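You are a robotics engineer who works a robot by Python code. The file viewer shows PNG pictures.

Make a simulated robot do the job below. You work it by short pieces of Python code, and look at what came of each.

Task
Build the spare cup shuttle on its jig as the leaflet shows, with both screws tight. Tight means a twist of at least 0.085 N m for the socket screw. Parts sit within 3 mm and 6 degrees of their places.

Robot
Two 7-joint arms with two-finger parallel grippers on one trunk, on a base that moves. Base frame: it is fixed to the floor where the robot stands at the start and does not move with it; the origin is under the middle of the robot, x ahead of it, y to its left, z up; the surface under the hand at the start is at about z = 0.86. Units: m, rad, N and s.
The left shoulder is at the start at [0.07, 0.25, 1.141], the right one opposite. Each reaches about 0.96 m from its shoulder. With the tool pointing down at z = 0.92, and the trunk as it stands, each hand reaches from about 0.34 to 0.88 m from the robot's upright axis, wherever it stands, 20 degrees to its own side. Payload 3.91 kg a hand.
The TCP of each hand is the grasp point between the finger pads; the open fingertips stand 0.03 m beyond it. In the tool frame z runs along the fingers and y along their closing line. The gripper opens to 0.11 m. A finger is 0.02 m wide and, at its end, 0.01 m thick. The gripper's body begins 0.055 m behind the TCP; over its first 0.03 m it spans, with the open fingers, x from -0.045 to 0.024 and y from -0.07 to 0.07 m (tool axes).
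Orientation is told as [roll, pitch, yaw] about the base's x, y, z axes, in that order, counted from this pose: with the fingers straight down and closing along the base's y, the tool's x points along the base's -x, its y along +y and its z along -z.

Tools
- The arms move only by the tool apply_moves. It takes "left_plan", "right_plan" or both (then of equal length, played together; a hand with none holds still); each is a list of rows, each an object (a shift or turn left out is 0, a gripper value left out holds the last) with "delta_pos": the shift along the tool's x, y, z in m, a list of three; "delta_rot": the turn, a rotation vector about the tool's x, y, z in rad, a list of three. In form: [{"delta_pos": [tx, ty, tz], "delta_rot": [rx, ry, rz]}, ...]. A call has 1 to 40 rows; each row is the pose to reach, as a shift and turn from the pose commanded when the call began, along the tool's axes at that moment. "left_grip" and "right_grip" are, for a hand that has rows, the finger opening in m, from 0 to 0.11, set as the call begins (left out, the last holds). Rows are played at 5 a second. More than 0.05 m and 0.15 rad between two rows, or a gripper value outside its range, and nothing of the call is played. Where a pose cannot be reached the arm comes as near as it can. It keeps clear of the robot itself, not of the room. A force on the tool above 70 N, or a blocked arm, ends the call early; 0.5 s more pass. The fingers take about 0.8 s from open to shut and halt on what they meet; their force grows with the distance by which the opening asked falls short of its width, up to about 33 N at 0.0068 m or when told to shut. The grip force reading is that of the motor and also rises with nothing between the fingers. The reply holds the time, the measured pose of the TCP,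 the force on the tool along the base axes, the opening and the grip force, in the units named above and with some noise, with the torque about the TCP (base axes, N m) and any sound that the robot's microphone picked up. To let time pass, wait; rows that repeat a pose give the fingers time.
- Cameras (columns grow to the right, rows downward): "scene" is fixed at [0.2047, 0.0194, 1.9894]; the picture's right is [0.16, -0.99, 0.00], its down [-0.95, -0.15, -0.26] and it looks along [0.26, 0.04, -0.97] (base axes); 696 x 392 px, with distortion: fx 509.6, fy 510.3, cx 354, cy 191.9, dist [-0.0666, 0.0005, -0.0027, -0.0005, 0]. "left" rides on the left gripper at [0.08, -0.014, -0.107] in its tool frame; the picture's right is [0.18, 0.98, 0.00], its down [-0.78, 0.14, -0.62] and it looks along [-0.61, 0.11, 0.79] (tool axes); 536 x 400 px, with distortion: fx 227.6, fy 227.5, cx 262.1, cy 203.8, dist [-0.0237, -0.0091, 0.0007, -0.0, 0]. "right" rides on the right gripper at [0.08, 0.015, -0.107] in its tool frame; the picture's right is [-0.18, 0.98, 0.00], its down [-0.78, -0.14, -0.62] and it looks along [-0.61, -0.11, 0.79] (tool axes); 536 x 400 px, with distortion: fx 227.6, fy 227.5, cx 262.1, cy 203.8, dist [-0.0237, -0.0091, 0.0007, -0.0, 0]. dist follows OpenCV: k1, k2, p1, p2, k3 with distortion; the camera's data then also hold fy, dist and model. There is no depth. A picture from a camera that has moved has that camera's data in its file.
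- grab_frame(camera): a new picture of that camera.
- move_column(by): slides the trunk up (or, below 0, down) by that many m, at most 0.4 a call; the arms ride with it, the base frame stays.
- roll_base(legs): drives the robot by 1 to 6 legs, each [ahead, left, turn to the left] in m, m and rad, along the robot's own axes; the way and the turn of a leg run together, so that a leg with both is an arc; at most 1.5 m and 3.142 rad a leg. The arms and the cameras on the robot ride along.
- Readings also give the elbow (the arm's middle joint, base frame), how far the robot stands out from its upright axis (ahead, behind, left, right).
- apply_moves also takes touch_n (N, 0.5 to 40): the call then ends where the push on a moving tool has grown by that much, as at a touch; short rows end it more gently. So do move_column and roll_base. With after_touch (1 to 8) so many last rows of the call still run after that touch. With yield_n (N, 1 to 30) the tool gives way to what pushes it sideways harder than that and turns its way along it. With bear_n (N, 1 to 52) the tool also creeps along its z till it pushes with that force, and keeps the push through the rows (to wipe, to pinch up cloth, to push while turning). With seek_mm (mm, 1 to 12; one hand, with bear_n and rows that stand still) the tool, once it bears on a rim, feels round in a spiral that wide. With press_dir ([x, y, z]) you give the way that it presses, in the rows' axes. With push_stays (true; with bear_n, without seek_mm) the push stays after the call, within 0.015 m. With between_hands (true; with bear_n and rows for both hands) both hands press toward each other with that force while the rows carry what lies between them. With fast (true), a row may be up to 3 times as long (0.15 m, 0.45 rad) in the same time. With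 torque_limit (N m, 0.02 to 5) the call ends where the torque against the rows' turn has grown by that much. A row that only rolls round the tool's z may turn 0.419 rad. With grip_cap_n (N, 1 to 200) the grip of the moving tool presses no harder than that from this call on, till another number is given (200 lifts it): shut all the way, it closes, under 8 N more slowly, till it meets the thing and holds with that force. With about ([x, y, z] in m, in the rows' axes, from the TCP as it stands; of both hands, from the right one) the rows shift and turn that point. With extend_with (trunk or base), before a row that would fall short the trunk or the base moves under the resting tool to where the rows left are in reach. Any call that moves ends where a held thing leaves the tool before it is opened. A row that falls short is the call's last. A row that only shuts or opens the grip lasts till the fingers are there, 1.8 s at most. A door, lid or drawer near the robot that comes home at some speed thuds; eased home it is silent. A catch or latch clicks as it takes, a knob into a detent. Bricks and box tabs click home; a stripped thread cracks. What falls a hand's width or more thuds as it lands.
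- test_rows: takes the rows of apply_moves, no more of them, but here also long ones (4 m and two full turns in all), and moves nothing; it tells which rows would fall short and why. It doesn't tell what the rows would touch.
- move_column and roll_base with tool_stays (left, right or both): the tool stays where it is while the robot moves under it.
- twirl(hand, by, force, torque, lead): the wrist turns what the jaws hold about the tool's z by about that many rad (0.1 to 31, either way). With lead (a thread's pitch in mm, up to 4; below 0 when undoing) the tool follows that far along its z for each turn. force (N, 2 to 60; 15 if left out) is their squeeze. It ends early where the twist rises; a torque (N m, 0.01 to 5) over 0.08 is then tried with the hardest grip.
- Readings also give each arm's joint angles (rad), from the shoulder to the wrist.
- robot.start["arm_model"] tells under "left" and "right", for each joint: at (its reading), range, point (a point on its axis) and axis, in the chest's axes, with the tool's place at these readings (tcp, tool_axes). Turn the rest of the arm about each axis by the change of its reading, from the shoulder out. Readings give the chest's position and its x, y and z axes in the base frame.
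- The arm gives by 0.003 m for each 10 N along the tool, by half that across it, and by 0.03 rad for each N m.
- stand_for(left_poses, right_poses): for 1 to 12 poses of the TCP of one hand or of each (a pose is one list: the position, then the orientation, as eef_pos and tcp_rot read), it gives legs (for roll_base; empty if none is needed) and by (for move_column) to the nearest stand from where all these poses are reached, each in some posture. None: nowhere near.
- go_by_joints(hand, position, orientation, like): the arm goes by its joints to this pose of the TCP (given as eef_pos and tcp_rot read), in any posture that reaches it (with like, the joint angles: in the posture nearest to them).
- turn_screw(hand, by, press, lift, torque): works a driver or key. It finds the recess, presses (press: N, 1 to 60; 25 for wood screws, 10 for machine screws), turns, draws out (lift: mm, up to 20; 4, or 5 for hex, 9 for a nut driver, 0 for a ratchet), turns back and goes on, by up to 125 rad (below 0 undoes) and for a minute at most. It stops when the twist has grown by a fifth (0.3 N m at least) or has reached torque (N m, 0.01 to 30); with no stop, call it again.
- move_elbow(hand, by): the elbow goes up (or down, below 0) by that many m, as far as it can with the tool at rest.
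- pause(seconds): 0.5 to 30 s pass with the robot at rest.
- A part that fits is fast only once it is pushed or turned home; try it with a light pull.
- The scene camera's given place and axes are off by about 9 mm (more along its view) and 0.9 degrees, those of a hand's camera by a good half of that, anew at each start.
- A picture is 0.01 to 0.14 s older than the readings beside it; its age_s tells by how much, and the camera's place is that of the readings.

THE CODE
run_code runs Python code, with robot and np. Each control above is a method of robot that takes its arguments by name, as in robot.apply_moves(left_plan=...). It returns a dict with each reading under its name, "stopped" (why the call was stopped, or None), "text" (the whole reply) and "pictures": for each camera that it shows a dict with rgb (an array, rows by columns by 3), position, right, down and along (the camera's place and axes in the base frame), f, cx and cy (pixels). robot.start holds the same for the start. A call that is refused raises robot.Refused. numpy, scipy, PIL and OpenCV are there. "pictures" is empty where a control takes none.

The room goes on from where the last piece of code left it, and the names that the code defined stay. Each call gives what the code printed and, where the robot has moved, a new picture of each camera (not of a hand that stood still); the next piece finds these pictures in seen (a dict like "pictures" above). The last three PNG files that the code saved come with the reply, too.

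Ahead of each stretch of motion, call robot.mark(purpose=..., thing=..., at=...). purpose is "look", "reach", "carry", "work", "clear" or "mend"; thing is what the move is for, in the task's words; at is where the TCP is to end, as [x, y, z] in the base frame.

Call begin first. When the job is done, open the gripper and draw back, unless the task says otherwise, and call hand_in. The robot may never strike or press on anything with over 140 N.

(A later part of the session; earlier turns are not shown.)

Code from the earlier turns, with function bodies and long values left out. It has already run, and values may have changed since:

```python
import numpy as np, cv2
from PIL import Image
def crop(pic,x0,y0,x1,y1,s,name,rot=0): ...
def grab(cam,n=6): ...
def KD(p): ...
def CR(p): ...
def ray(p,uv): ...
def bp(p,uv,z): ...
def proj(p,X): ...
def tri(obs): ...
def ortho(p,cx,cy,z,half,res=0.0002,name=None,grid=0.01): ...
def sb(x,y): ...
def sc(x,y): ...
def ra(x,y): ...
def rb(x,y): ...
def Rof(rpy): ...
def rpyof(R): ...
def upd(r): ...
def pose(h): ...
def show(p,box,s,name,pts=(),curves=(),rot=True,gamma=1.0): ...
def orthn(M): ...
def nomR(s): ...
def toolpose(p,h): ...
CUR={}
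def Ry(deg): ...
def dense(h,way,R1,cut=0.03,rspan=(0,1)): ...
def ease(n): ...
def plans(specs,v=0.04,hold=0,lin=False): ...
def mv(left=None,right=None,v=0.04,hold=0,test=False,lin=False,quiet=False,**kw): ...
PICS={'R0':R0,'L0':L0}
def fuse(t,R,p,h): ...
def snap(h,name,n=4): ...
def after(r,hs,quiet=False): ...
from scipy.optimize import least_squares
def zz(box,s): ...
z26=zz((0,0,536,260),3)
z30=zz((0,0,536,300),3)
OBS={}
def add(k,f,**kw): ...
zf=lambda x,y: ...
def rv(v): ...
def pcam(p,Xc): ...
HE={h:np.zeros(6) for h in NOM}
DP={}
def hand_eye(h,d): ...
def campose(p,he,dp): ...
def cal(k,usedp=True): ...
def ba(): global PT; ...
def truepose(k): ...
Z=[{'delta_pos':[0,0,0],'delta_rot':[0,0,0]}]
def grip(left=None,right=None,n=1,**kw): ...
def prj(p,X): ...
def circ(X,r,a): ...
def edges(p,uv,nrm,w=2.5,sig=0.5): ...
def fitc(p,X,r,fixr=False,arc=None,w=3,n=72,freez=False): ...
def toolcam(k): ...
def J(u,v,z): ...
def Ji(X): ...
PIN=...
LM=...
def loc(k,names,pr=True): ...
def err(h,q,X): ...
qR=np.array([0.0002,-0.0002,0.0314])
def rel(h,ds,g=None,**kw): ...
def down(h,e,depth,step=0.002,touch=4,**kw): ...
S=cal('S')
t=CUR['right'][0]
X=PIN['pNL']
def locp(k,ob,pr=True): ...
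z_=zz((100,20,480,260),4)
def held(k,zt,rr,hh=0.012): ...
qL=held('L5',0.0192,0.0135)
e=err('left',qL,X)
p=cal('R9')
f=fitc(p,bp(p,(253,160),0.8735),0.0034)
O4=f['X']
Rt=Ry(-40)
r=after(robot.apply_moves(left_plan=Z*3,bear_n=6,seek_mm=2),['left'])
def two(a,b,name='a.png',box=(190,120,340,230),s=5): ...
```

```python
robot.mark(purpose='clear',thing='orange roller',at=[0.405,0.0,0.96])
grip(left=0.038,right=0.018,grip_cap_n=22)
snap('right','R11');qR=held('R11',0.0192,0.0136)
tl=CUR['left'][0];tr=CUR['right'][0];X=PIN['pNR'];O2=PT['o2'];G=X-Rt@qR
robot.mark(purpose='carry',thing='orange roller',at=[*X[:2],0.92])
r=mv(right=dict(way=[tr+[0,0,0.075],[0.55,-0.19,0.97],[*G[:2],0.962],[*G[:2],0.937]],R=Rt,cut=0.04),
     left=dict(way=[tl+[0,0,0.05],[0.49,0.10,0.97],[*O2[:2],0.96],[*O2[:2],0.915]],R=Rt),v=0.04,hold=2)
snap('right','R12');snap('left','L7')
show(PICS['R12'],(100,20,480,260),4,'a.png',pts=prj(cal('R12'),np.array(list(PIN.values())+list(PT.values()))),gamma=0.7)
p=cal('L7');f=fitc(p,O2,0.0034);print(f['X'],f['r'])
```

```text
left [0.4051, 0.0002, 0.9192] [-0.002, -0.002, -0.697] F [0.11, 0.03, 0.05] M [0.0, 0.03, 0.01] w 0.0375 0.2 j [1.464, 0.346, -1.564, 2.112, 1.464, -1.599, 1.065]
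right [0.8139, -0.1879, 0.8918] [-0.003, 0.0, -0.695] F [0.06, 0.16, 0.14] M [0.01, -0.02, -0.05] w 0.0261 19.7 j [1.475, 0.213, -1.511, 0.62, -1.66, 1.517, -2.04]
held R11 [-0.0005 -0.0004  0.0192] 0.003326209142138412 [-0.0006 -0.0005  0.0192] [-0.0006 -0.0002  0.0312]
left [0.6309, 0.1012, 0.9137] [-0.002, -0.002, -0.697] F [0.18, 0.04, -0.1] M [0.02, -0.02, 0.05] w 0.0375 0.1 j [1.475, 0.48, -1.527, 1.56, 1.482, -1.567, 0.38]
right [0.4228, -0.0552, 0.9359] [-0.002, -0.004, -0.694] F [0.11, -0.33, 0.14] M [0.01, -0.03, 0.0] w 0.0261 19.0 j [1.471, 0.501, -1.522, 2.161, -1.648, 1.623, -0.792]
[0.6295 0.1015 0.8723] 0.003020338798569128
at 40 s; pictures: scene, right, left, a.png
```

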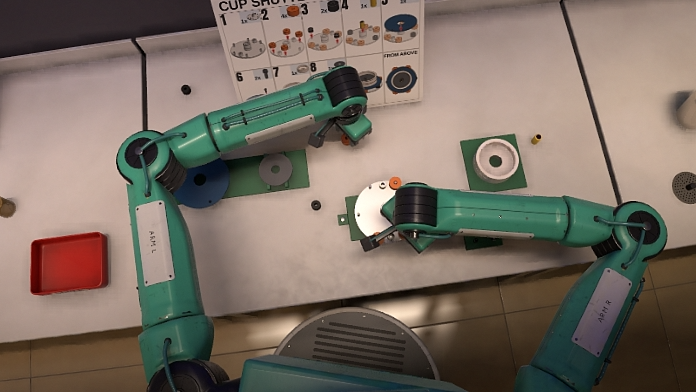

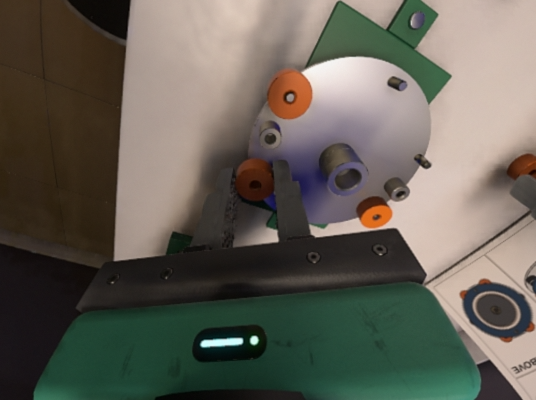

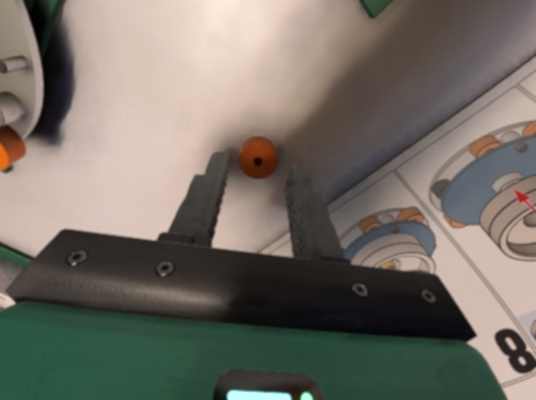

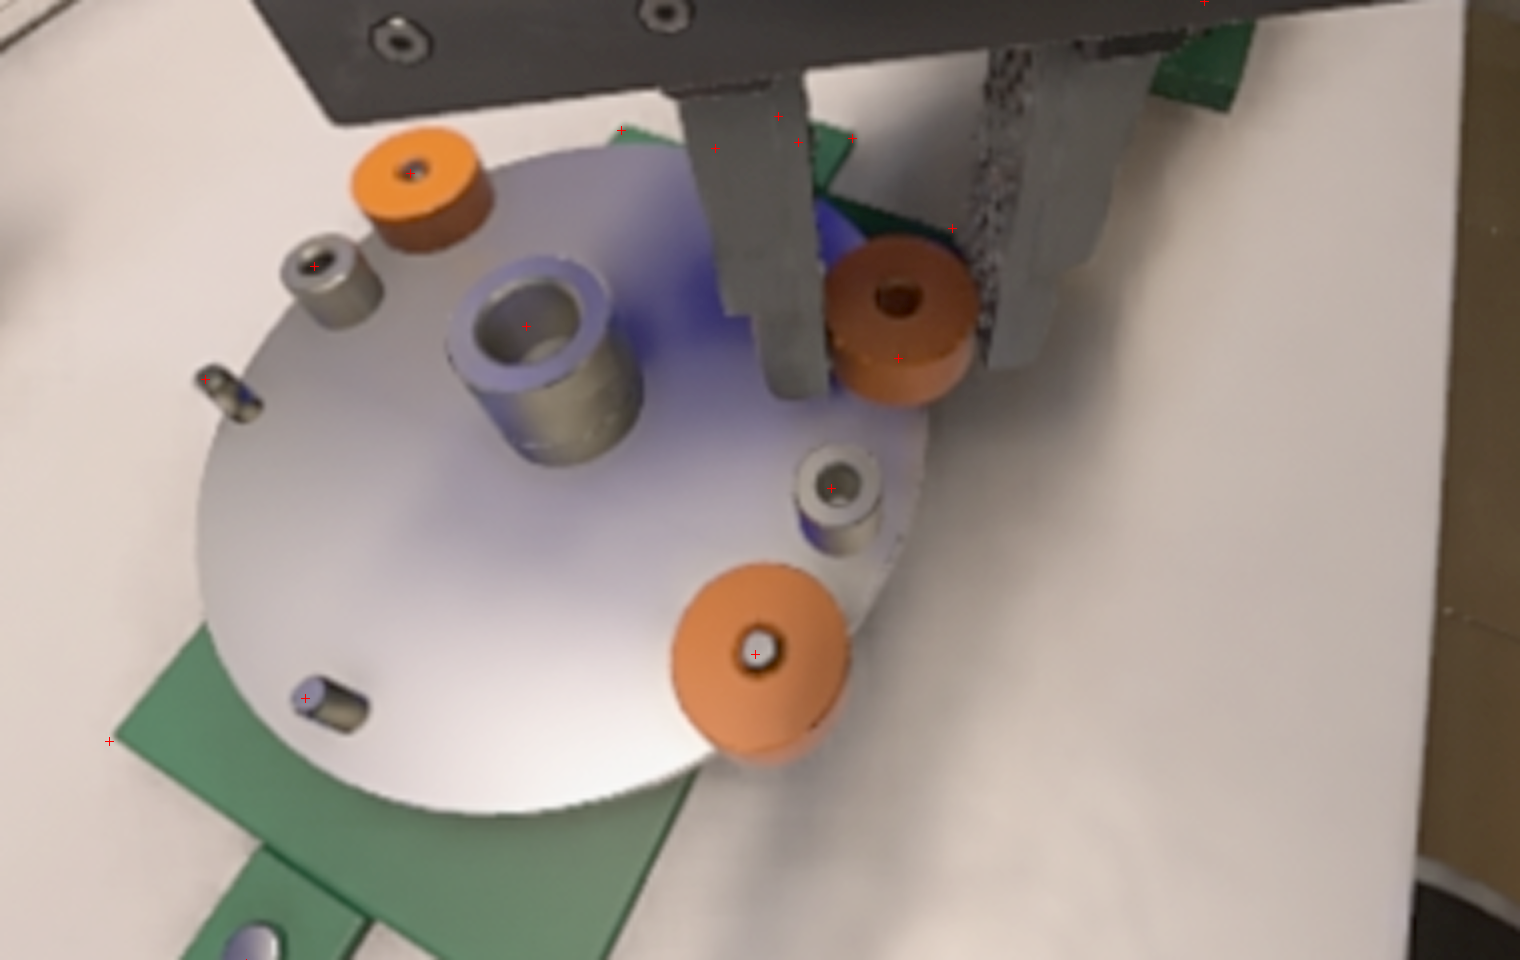

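```python
z_=zz((100,20,480,260),4)
add('R12',z_,jFL=(114,736),hub=(528,322),bossF=(317,263),bossN=(837,484),jFR=(624,125),tRN=(856,136))
O2=f['X'];CUR['left']=truepose('L7')
cu=loc('R12',LM);qR=held('R12',0.0192,0.0136);e=err('right',qR,X)
for n,q in dict(pFL=(210,377),pL=(309,694),pNL=(759,648),pFR=(414,171)).items(): print(n,Ji(bp(cal('R12'),z_(*q),0.9)))
r=mv(right=dict(way=[CUR['right'][0]-e+[0,0,0.002]]),left=dict(way=[[*O2[:2],0.8915]],R=Rt),v=0.012,hold=1)
robot.mark(purpose='work',thing='orange roller',at=[*X[:2],0.918])
r=after(robot.apply_moves(right_plan=Z*3,bear_n=6,seek_mm=2),['right']);print(r['time_s'])
snap('right','R13');snap('left','L8');two('L8','R13');held('L8',0.0192,0.0136)
```

```text
loc R12 ['bF', 'bN'] [ 0.0003  0.001  -0.0001  0.0001 -0.0002 -0.0004] [-0.06  0.14  0.17 -0.18]
held R12 [-0.0004 -0.0003  0.0192] 0.0035518933836319777 [-0.0011 -0.0005  0.0192] [-0.0005 -0.0005  0.0312]
err mm [ 1.6  -0.22  4.45]
pFL [0.0579 0.0281]
pL [0.0006 0.0611]
pNL [-0.0573  0.0277]
pFR [ 0.058 -0.028]
left [0.6269, 0.1021, 0.8934] [-0.002, -0.002, -0.697] F [-0.3, -0.2, -0.3] M [-0.01, -0.01, 0.01] w 0.0375 0.0 j [1.443, 0.482, -1.538, 1.559, 1.454, -1.541, 0.379]
right [0.4215, -0.0547, 0.9327] [-0.002, -0.004, -0.694] F [-0.4, 0.7, 0.1] M [-0.01, -0.04, 0.0] w 0.0261 19.2 j [1.47, 0.499, -1.524, 2.162, -1.653, 1.621, -0.787]
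right [0.4224, -0.0559, 0.9178] [0.009, 0.005, -0.692] F [-0.09, -0.34, 4.23] M [0.07, 0.01, 0.04] w 0.0261 19.8 j [1.442, 0.511, -1.538, 2.162, -1.688, 1.599, -0.803]
STOP: stopped in row 3 (right hand): it sank and bears again, or is held from two sides; the commanded pose is now the measured one {'the right tool went since the first touch': [0.001, -0.0018, 0.0002], 'stopped in row 3 (right hand)': 'it sank and bears again, or is held from two sides; the commanded pose is now the measured one'}
48.1
held L8 [-0.0003 -0.0008  0.0192] 0.0035198578426099553 [ 0.0004 -0.0002  0.0192] [-0.     -0.0003  0.0312]
at 48 s; pictures: scene, right, left, a.png
```

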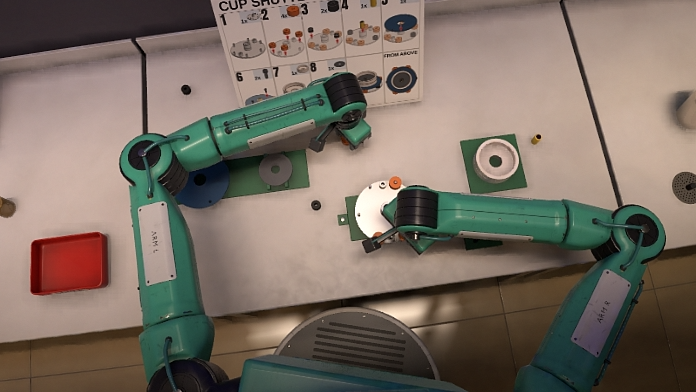

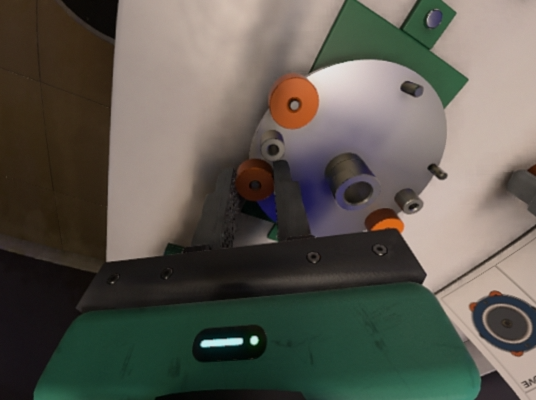

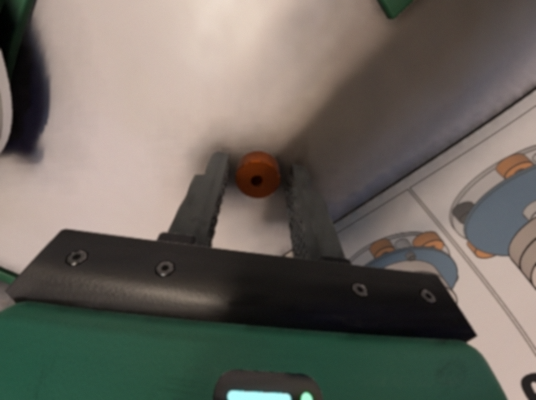

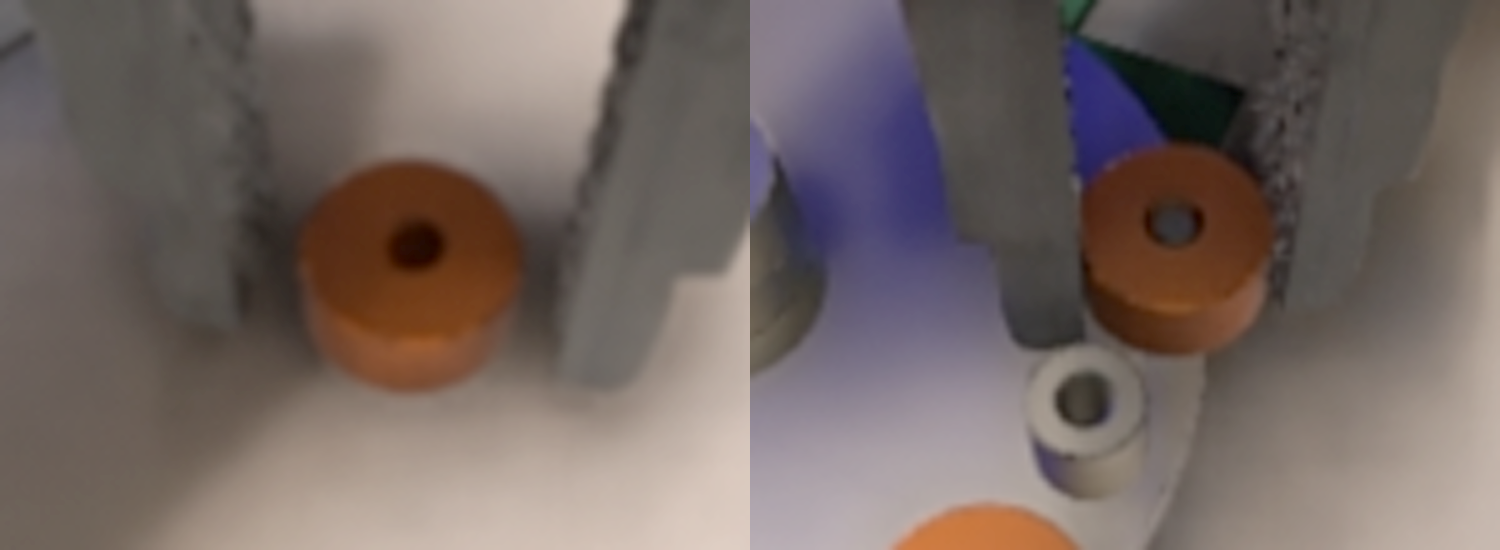

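```python
BU,e_=tri([(cal('R0'),ra(716,143)),(cal('R9'),(30,201))]);print(BU,e_)
f=fitc(cal('R9'),BU,0.007);print(f['X'],f['r'])
robot.mark(purpose='clear',thing='orange roller',at=[0.422,-0.055,0.96])
grip(left=0.018,right=0.036,grip_cap_n=22)
snap('left','L9');qL=held('L9',0.0192,0.0136)
tl=CUR['left'][0];tr=CUR['right'][0];X=PIN['pFL'];G=X-Rt@qL
robot.mark(purpose='carry',thing='orange roller',at=[*X[:2],0.92])
r=mv(left=dict(way=[tl+[0,0,0.065],[*G[:2],0.96],[*G[:2],0.937]],R=Rt),
     right=dict(way=[tr+[0,0,0.06],[*BU[:2],0.985],[*BU[:2],0.955]],R=Ry(-40)),v=0.04,hold=2)
snap('right','R14');snap('left','L10')
cu=loc('L10',LM);qL=held('L10',0.0192,0.0136);e=err('left',qL,X)
show(PICS['L10'],(50,20,350,260),4,'a.png',pts=prj(cal('L10'),np.array(list(PIN.values())+list(PT.values()))),curves=cu,gamma=0.7)
show(PICS['R9'],(0,160,90,230),8,'b.png')
```

```text
[ 0.6899 -0.3301  0.8899] [array([ 0.2, -0.2]), array([-0.1,  0.7])]
[ 0.6895 -0.3305  0.8899] 0.005791144903949515
left [0.627, 0.102, 0.8937] [-0.001, 0.002, -0.7] F [0.01, -0.07, 0.2] M [-0.01, 0.04, 0.0] w 0.026 18.9 j [1.443, 0.48, -1.538, 1.557, 1.457, -1.543, 0.377]
right [0.4217, -0.0567, 0.9175] [0.007, 0.005, -0.692] F [-0.26, 0.43, -0.13] M [0.0, -0.05, 0.01] w 0.036 0.0 j [1.44, 0.513, -1.539, 2.162, -1.689, 1.599, -0.805]
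held L9 [ 0.0003 -0.0005  0.0192] 0.003328062110622578 [ 0.0008 -0.      0.0192] [ 0.0002 -0.      0.0312]
left [0.5187, 0.0306, 0.9369] [0.0, 0.001, -0.698] F [0.02, 0.01, -0.3] M [0.01, -0.04, -0.01] w 0.026 19.3 j [1.485, 0.421, -1.508, 1.854, 1.501, -1.618, 0.73]
right [0.6914, -0.33, 0.9562] [0.005, -0.002, -0.699] F [-0.09, -0.17, 0.1] M [0.03, 0.0, -0.05] w 0.036 0.0 j [1.504, 0.785, -1.447, 1.379, -1.635, 1.63, -1.855]
loc L10 ['hubI', 'hubO', 'bN'] [-0.      0.0011 -0.0001  0.0003 -0.0003 -0.0008] [ 0.2   0.03 -0.38  0.33  0.2  -0.46]
held L10 [0.0001 0.     0.0192] 0.0038146328822310283 [ 0.0009 -0.0001  0.0192] [0.0003 0.     0.0312]
err mm [1.54 0.28 5.62]
at 53 s; pictures: scene, right, left, a.png, b.png
```

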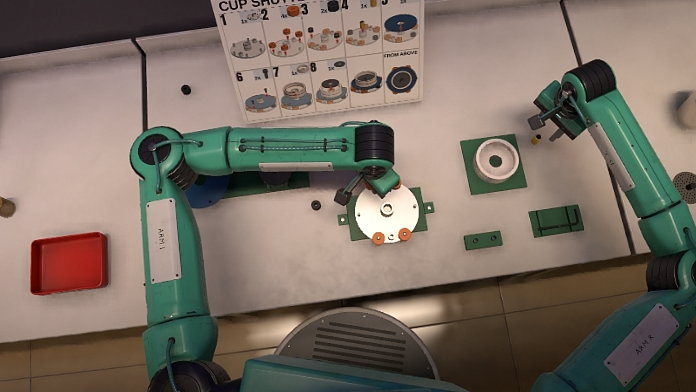

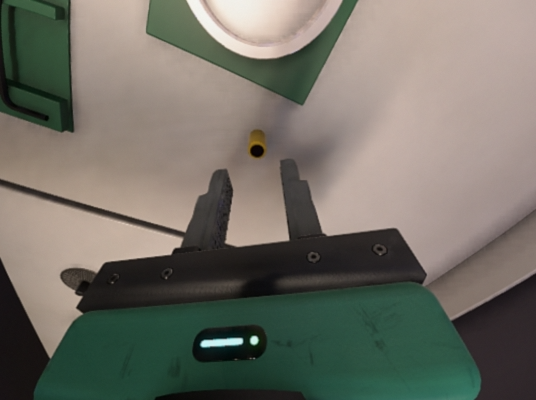

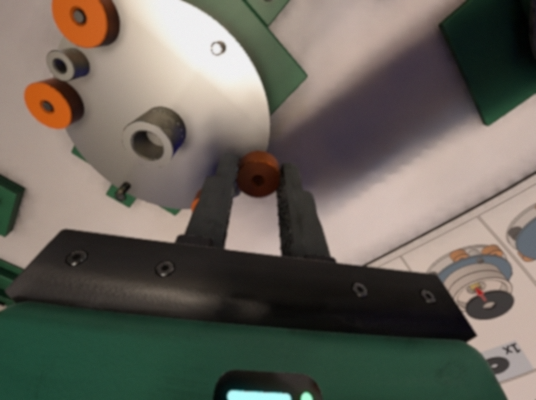

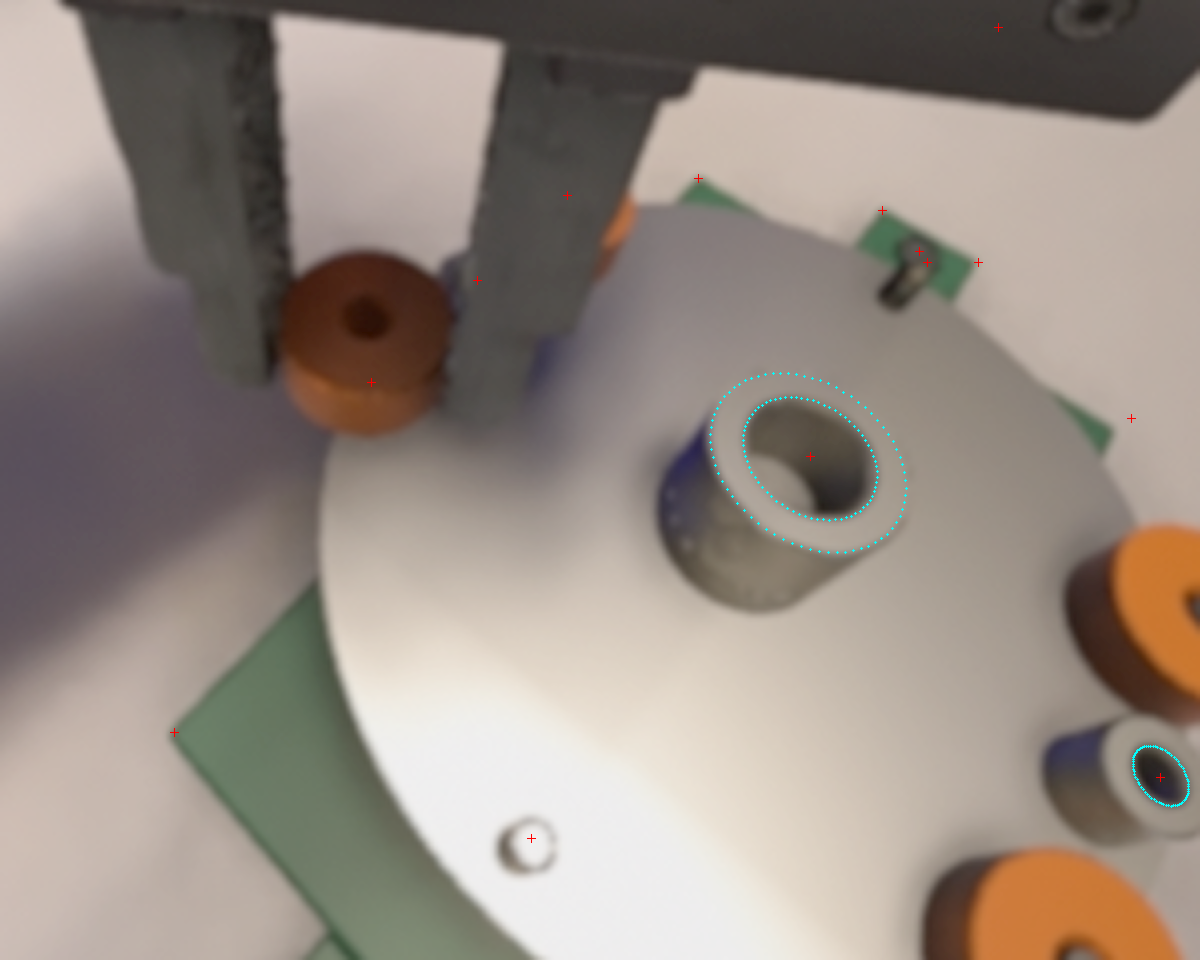

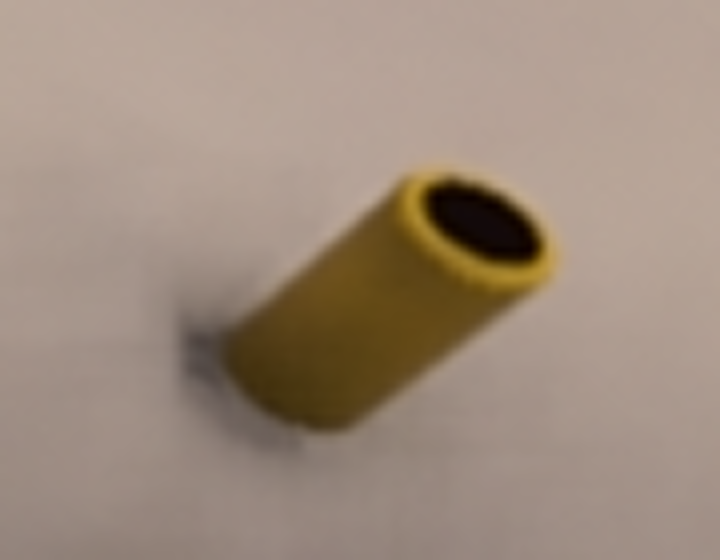

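```python
def seat(h,e,thing,X):
    mv(**{h:dict(way=[CUR[h][0]-e+[0,0,0.002]])},v=0.012,hold=1,quiet=True)
    robot.mark(purpose='work',thing=thing,at=[float(X[0]),float(X[1]),0.918])
    r=after(robot.apply_moves(**{h+'_plan':Z*3},bear_n=6,seek_mm=2),[h]);print(r['time_s']);return r
seat('left',e,'orange roller',X)
snap('left','L11');two('L11','R14')
```

```text
left [0.5171, 0.0307, 0.9195] [-0.017, 0.003, -0.702] F [-0.37, 0.21, 3.71] M [-0.01, 0.03, 0.03] w 0.026 19.4 j [1.454, 0.426, -1.515, 1.854, 1.482, -1.599, 0.723]
STOP: stopped in row 3 (left hand): it sank and bears again, or is held from two sides; the commanded pose is now the measured one {'the left tool went since the first touch': [-0.001, 0.0009, -0.0141], 'stopped in row 3 (left hand)': 'it sank and bears again, or is held from two sides; the commanded pose is now the measured one'}
58.2
at 58 s; pictures: scene, left, a.png
```

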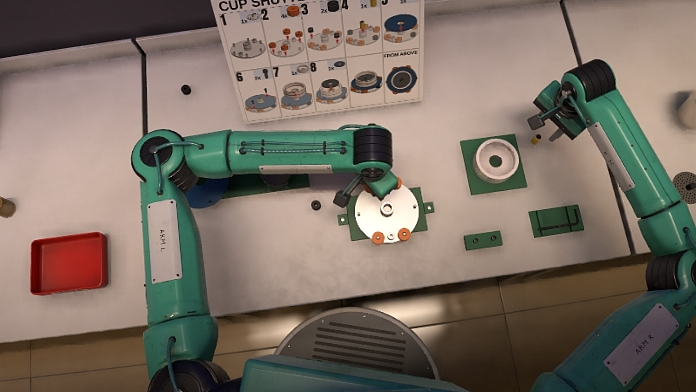

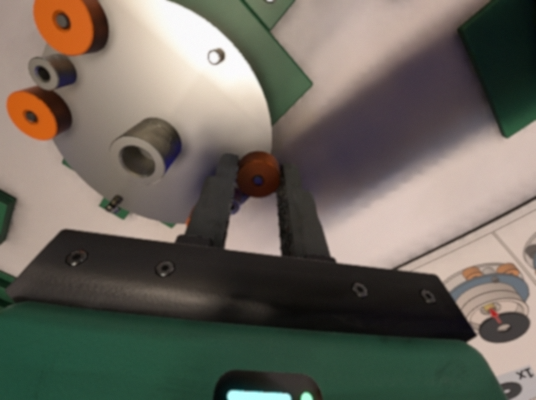

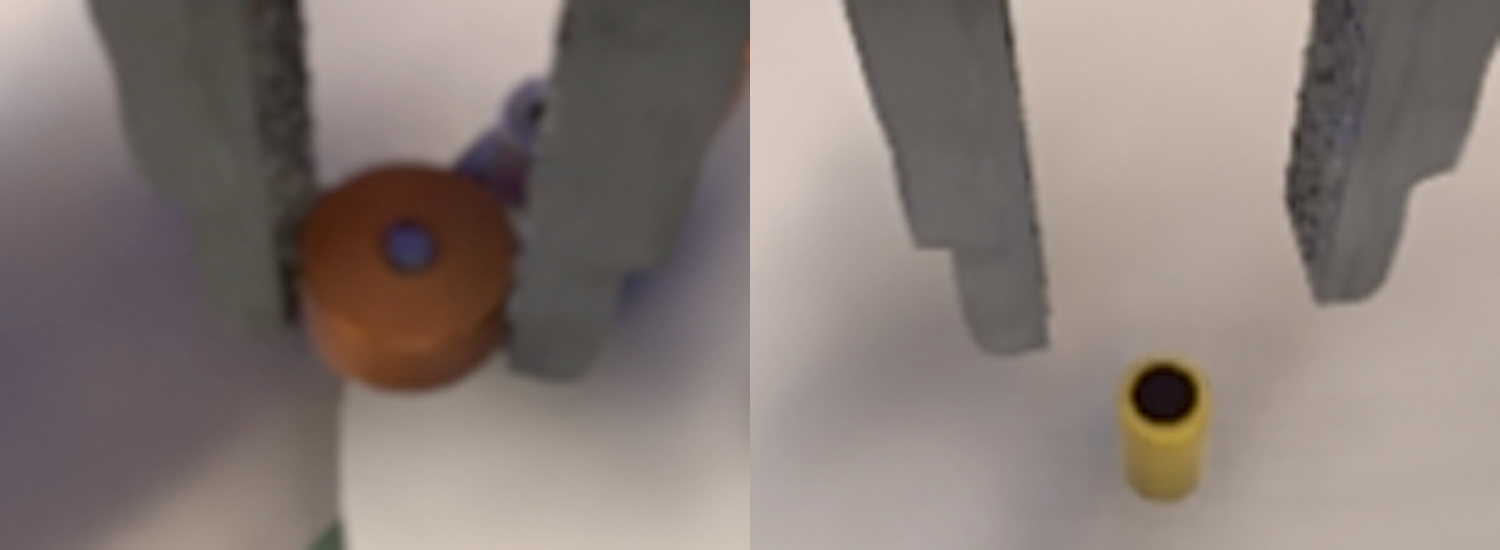

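```python
robot.mark(purpose='clear',thing='orange roller',at=[0.517,0.031,0.955])
grip(left=0.036)
K1=PT['k1'];tl=CUR['left'][0]
robot.mark(purpose='reach',thing='black roller',at=[float(K1[0]),float(K1[1]),0.892])
r=mv(left=dict(way=[tl+[0,0,0.04],[*K1[:2],0.955],[*K1[:2],0.912]],R=Rt),v=0.035,hold=1)
snap('left','L12');p=cal('L12')
f=fitc(p,K1,0.011,arc=[(-130,50)]);b=fitc(p,K1-[0,0,0.012],0.011,arc=[(50,230)]);print(f['X'],f['r'],b['X'],b['r'])
show(p,(190,110,340,220),6,'a.png',curves=[f['cu'],b['cu']],gamma=0.5)
```

```text
left [0.5168, 0.0308, 0.9198] [-0.015, 0.006, -0.699] F [-0.27, 0.06, -0.13] M [0.01, -0.04, 0.0] w 0.0357 0.1 j [1.454, 0.426, -1.515, 1.854, 1.484, -1.6, 0.723]
left [0.4644, 0.1461, 0.9126] [0.001, -0.005, -0.701] F [-1.0, 0.2, 0.0] M [0.0, -0.02, 0.01] w 0.0357 0.0 j [1.417, 0.747, -1.511, 2.147, 1.445, -1.592, 0.693]
[0.4643 0.1445 0.8725] 0.010303343884189457 [0.4645 0.1445 0.8605] 0.010205097831281066
at 61 s; pictures: scene, left, a.png
```

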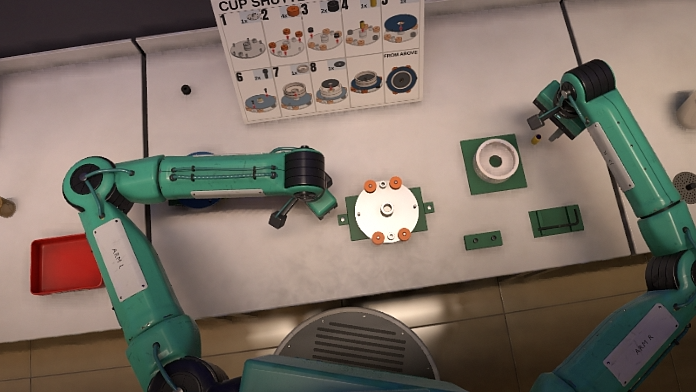

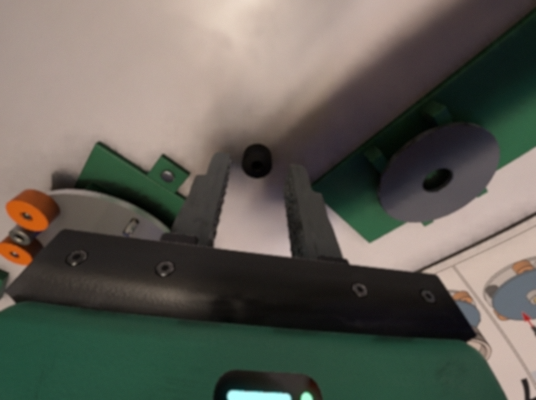

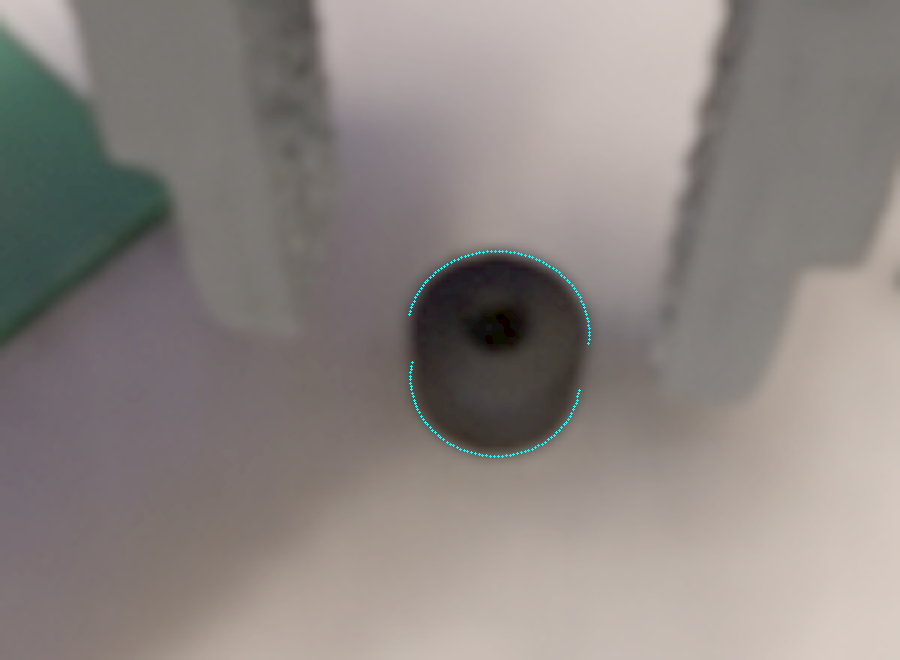

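```python
CUR['left']=truepose('L12')
mv(left=dict(way=[[0.4644,0.1445,0.8915]],R=Rt),v=0.012)
grip(left=0.012,grip_cap_n=22)
def heldk(k,zt=0.0192,rr=0.0104,hh=0.012):
    tc=toolcam(k);f=fitc(tc,[0,0,zt],0.0034);g=fitc(tc,[0,0,zt],rr,fixr=True,arc=[(120,240)]);b=fitc(tc,[0,0,zt+hh],rr,fixr=True,arc=[(-60,60)])
    print('held',k,f['X'],f['r'],g['X'],b['X']);return np.r_[(f['X'][:2]+g['X'][:2]+b['X'][:2])/3,zt+hh]
snap('left','L13');qL=heldk('L13')
tl=CUR['left'][0];X=PIN['pR'];G=X-Rt@qL
robot.mark(purpose='carry',thing='black roller',at=[*X[:2],0.92])
r=mv(left=dict(way=[tl+[0,0,0.072],[*G[:2],0.964],[*G[:2],0.937]],R=Rt,cut=0.025),v=0.04,hold=2)
snap('left','L14')
cu=loc('L14',LM);heldk('L14');e=err('left',qL,X)
show(PICS['L14'],(130,20,430,230),4,'a.png',curves=cu,gamma=0.6)
```

```text
left [0.4641, 0.1444, 0.8897] [0.001, -0.003, -0.701] F [-1.1, 0.1, -0.3] M [0.0, 0.0, 0.0] w 0.0357 0.0 j [1.382, 0.742, -1.534, 2.135, 1.398, -1.567, 0.689]
left [0.4633, 0.145, 0.8922] [0.002, 0.0, -0.7] F [-0.07, 0.29, 0.27] M [0.01, 0.04, -0.01] w 0.0199 19.4 j [1.382, 0.74, -1.532, 2.133, 1.401, -1.571, 0.689]
held L13 [-0.0009  0.0003  0.0192] 0.0041135502930052395 [-0.0005  0.0002  0.0192] [-0.0003  0.0001  0.0312]
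left [0.4906, -0.071, 0.9343] [-0.004, 0.001, -0.693] F [0.07, 0.12, -0.19] M [-0.03, 0.03, -0.02] w 0.0199 19.1 j [1.464, 0.176, -1.511, 1.752, 1.473, -1.627, 0.878]
loc L14 ['hubI', 'hubO', 'bF'] [-0.0012  0.0001  0.0006  0.0003 -0.0003  0.0004] [-0.27 -0.13 -0.06 -0.08  0.49  0.26]
held L14 [-0.0011  0.0003  0.0192] 0.0041788980960412725 [-0.0005  0.0002  0.0192] [-0.0003 -0.      0.0312]
err mm [ 3.21 -1.03  3.82]
at 66 s; pictures: scene, left, a.png
```

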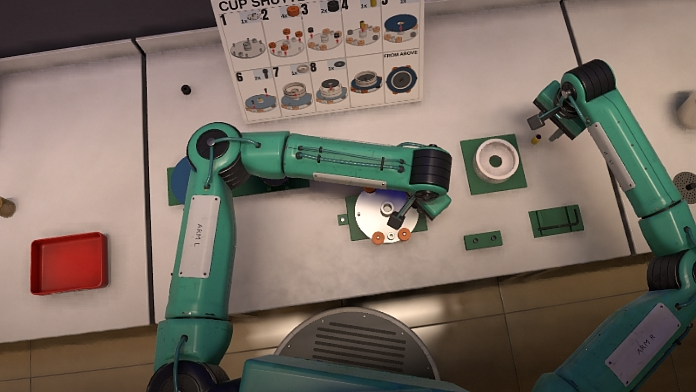

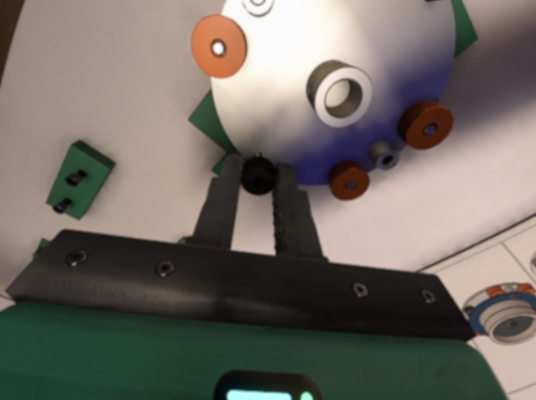

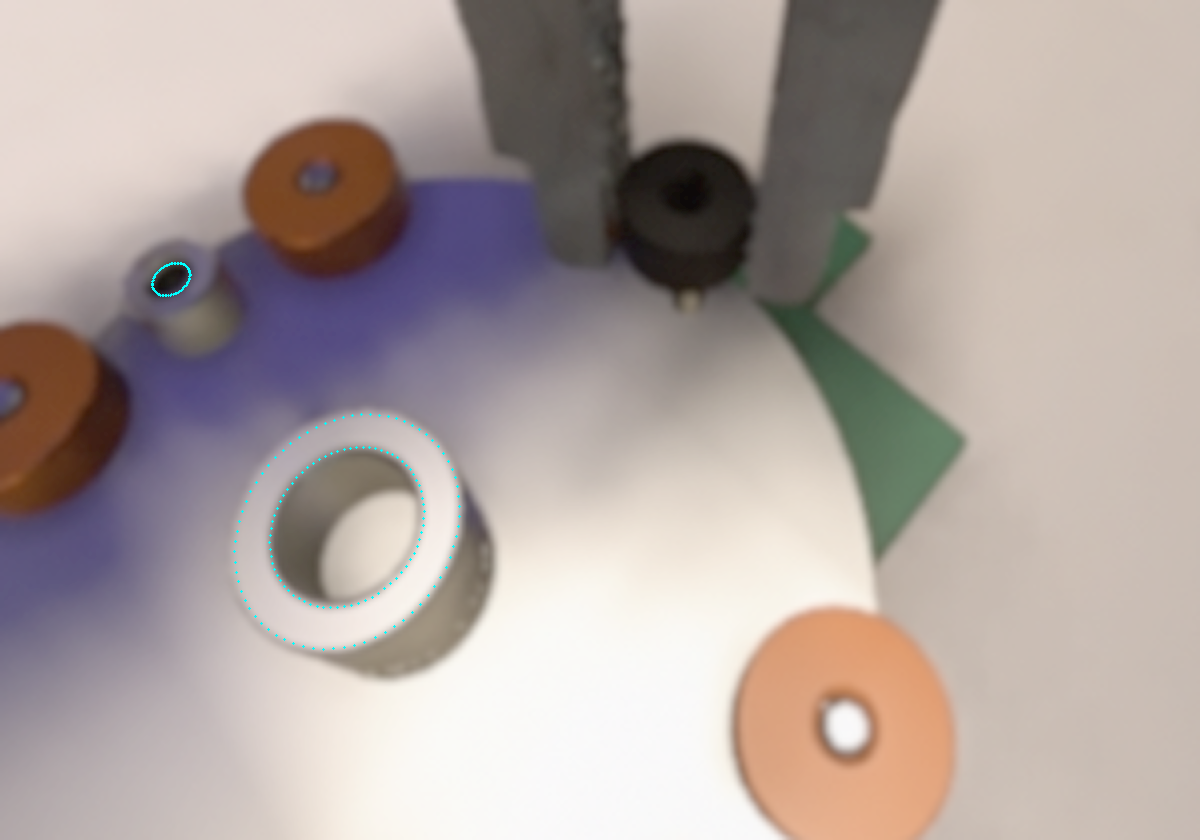

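```python
seat('left',e,'black roller',X)
snap('left','L15');loc('L15',LM);err('left',qL,X);show(PICS['L15'],(190,120,340,230),5,'a.png',gamma=0.6)
```

```text
left [0.4866, -0.0709, 0.917] [-0.004, 0.003, -0.694] F [0.9, -0.08, 3.02] M [0.03, 0.0, -0.04] w 0.0199 19.5 j [1.438, 0.178, -1.529, 1.759, 1.443, -1.609, 0.881]
STOP: stopped in row 3 (left hand): it sank and bears again, or is held from two sides; the commanded pose is now the measured one {'the left tool went since the first touch': [0.0001, -0.0005, -0.013], 'heard': 'snap', 'stopped in row 3 (left hand)': 'it sank and bears again, or is held from two sides; the commanded pose is now the measured one'}
70.2
loc L15 ['hubI', 'bF'] [-0.0002  0.0001  0.0005  0.0003 -0.0003  0.0007] [-0.38  0.03  0.74 -0.03]
err mm [  0.37  -0.93 -13.8 ]
at 70 s; pictures: scene, left, a.png
```

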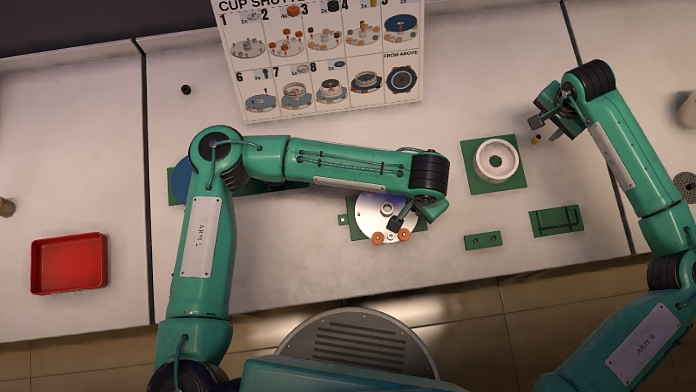

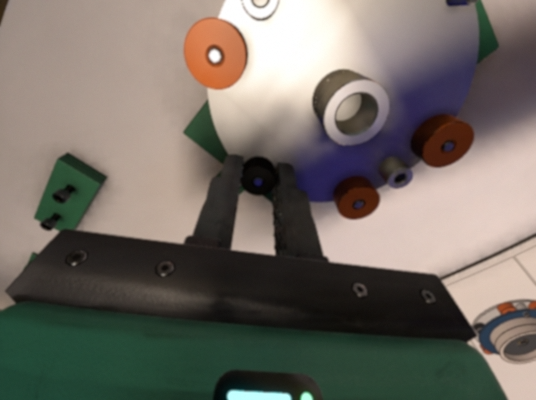

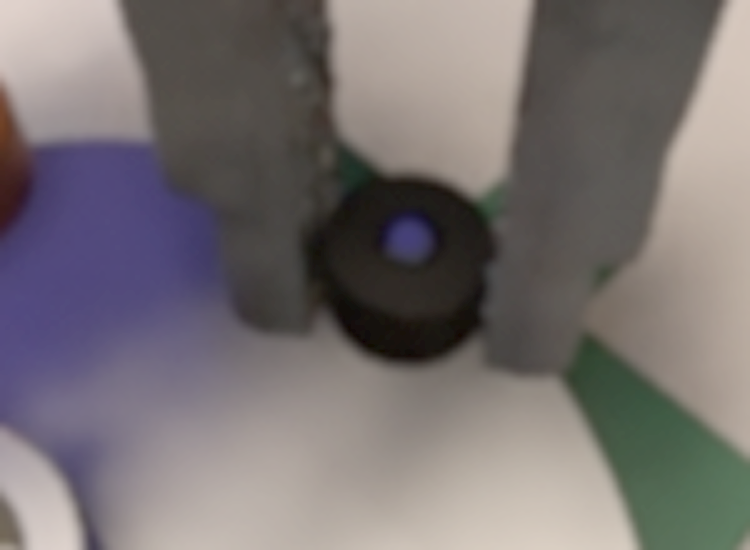

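```python
robot.mark(purpose='clear',thing='black roller',at=[0.487,-0.07,0.965])
grip(left=0.034)
K2=PT['k2'].copy();K2[2]=0.8725;tl=CUR['left'][0]
robot.mark(purpose='reach',thing='black roller',at=[float(K2[0]),float(K2[1]),0.892])
r=mv(left=dict(way=[tl+[0,0,0.055],[0.50,0.40,0.975]],R=Ry(-25),cut=0.025),v=0.045)
snap('left','L16')
r=mv(left=dict(way=[[0.58,0.47,0.97],[*K2[:2],0.955],[*K2[:2],0.917]],R=Ry(-15)),v=0.04,hold=1)
snap('left','L17');p=cal('L17')
f=fitc(p,K2,0.0103,arc=[(-100,70)],w=4);b=fitc(p,K2-[0,0,0.012],0.0103,arc=[(80,250)],w=4);print(f['X'],f['r'],b['X'],b['r'])
show(p,(190,110,340,220),5,'a.png',curves=[f['cu'],b['cu']],gamma=0.5)
show(PICS['L16'],(100,0,420,240),4,'b.png',gamma=0.5)
```

```text
left [0.4863, -0.0711, 0.917] [-0.003, 0.005, -0.694] F [0.39, 0.34, -0.3] M [-0.01, -0.02, 0.03] w 0.0341 0.1 j [1.438, 0.176, -1.531, 1.758, 1.445, -1.611, 0.881]
left [0.4998, 0.3998, 0.9735] [-0.005, -0.005, -0.436] F [0.2, 0.9, 0.1] M [0.0, 0.0, -0.03] w 0.0341 0.0 j [1.417, 1.279, -1.347, 1.998, 1.564, -1.649, 0.279]
left [0.6989, 0.5033, 0.9169] [-0.001, 0.004, -0.264] F [1.1, 0.4, -0.1] M [0.0, 0.01, 0.0] w 0.0341 0.1 j [1.412, 0.913, -1.396, 1.117, 1.463, -1.571, -0.07]
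[0.6964 0.5013 0.8725] 0.010313377914677822 [0.6963 0.5012 0.8605] 0.010021440720349589
at 77 s; pictures: scene, left, a.png, b.png
```

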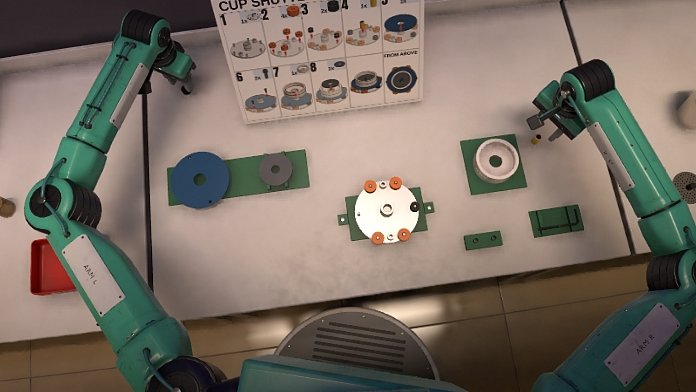

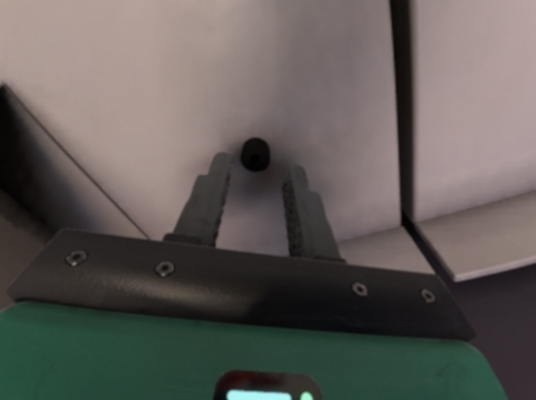

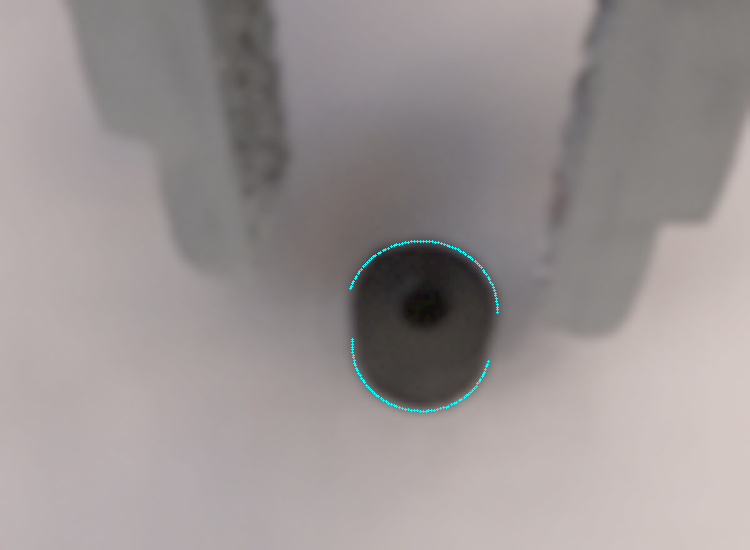

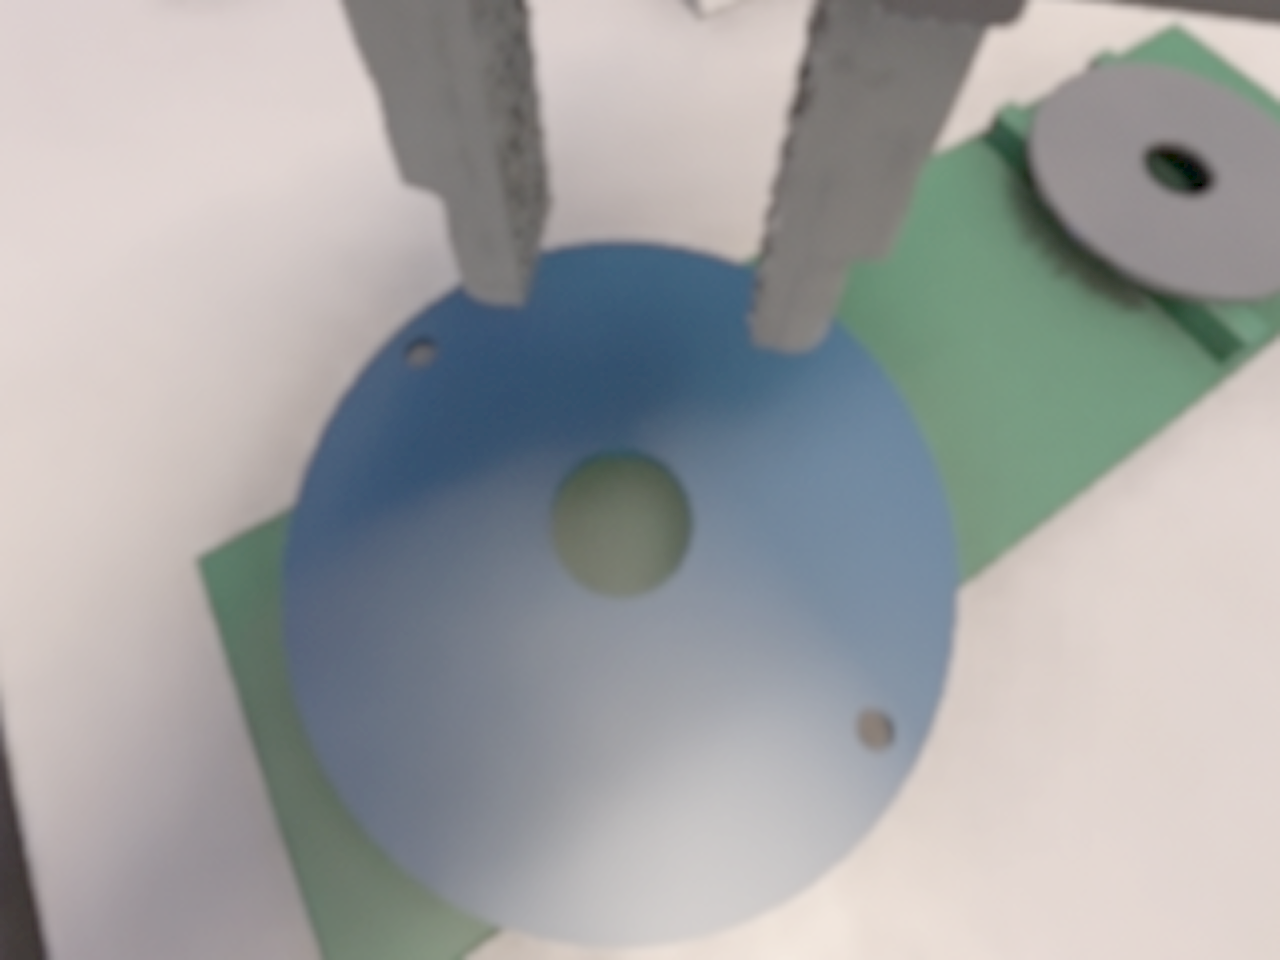

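```python
CUR['left']=truepose('L17');Rk=Ry(-15)
mv(left=dict(way=[[0.6964,0.5013,0.8915]],R=Rk),v=0.012)
grip(left=0.012,grip_cap_n=22)
snap('left','L18');qL=heldk('L18')
p=cal('R14');f=fitc(p,bp(p,(257,151),0.89),0.0056);g=fitc(p,f['X'],0.0075,arc=[(-130,50)],w=1);print(f['X'],f['r'],g['X'],g['r'])
BU,e_=tri([(cal('R0'),ra(716,143)),(cal('R9'),fitc(cal('R9'),BU,0.0058)['uv']),(p,f['uv'])]);print(BU,e_)
tl=CUR['left'][0];X=PIN['pL'];G=X-Rt@qL
robot.mark(purpose='carry',thing='black roller',at=[*X[:2],0.92])
r=mv(left=dict(way=[tl+[0,0,0.07],[0.50,0.42,0.965],[*G[:2],0.962],[*G[:2],0.937]],R=Rt,cut=0.04),v=0.045,hold=2)
snap('left','L19')
cu=loc('L19',LM);heldk('L19');e=err('left',qL,X)
show(PICS['L19'],(100,20,430,260),4,'a.png',curves=cu,gamma=0.6,pts=prj(cal('L19'),np.array(list(PIN.values())+list(PT.values()))))
```

```text
left [0.6943, 0.4998, 0.8931] [0.004, -0.006, -0.258] F [-0.5, 1.1, -0.3] M [0.0, 0.0, 0.03] w 0.0341 0.1 j [1.382, 0.923, -1.417, 1.143, 1.463, -1.515, -0.044]
left [0.6934, 0.5006, 0.8929] [0.0, -0.002, -0.256] F [0.05, 0.01, 0.15] M [0.0, 0.01, 0.01] w 0.0198 19.8 j [1.382, 0.923, -1.415, 1.14, 1.464, -1.518, -0.047]
numpy/_core/fromnumeric.py:3860: RuntimeWarning: Mean of empty slice.
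  return _methods._mean(a, axis=axis, dtype=dtype,
numpy/_core/_methods.py:144: RuntimeWarning: invalid value encountered in scalar divide
  ret = ret.dtype.type(ret / rcount)
held L18 [0.     0.     0.0192] 0.0034 [-0.0021 -0.      0.0192] [-0.0016 -0.0001  0.0312]
[ 0.6907 -0.3283  0.89  ] 0.005764965215618888 [ 0.6759 -0.3403  0.89  ] -0.009945094045642583
[ 0.69   -0.329   0.8908] [array([0.6, 0. ]), array([0.1, 0. ]), array([-1.2,  0.6])]
left [0.4503, 0.0486, 0.9343] [0.008, 0.006, -0.698] F [0.05, -0.01, -0.12] M [0.0, 0.03, 0.0] w 0.0198 19.9 j [1.415, 0.48, -1.48, 2.072, 1.456, -1.66, 0.881]
loc L19 ['bN'] [ 0.001  -0.0005  0.0006 -0.0002 -0.      0.0003] [-0.01  0.18]
held L19 [-0.0014 -0.0001  0.0192] 0.0034340906754421444 [-0.0015  0.0002  0.0192] [-0.0016 -0.0001  0.0312]
err mm [0.17 0.56 3.94]
at 85 s; pictures: scene, left, a.png
```

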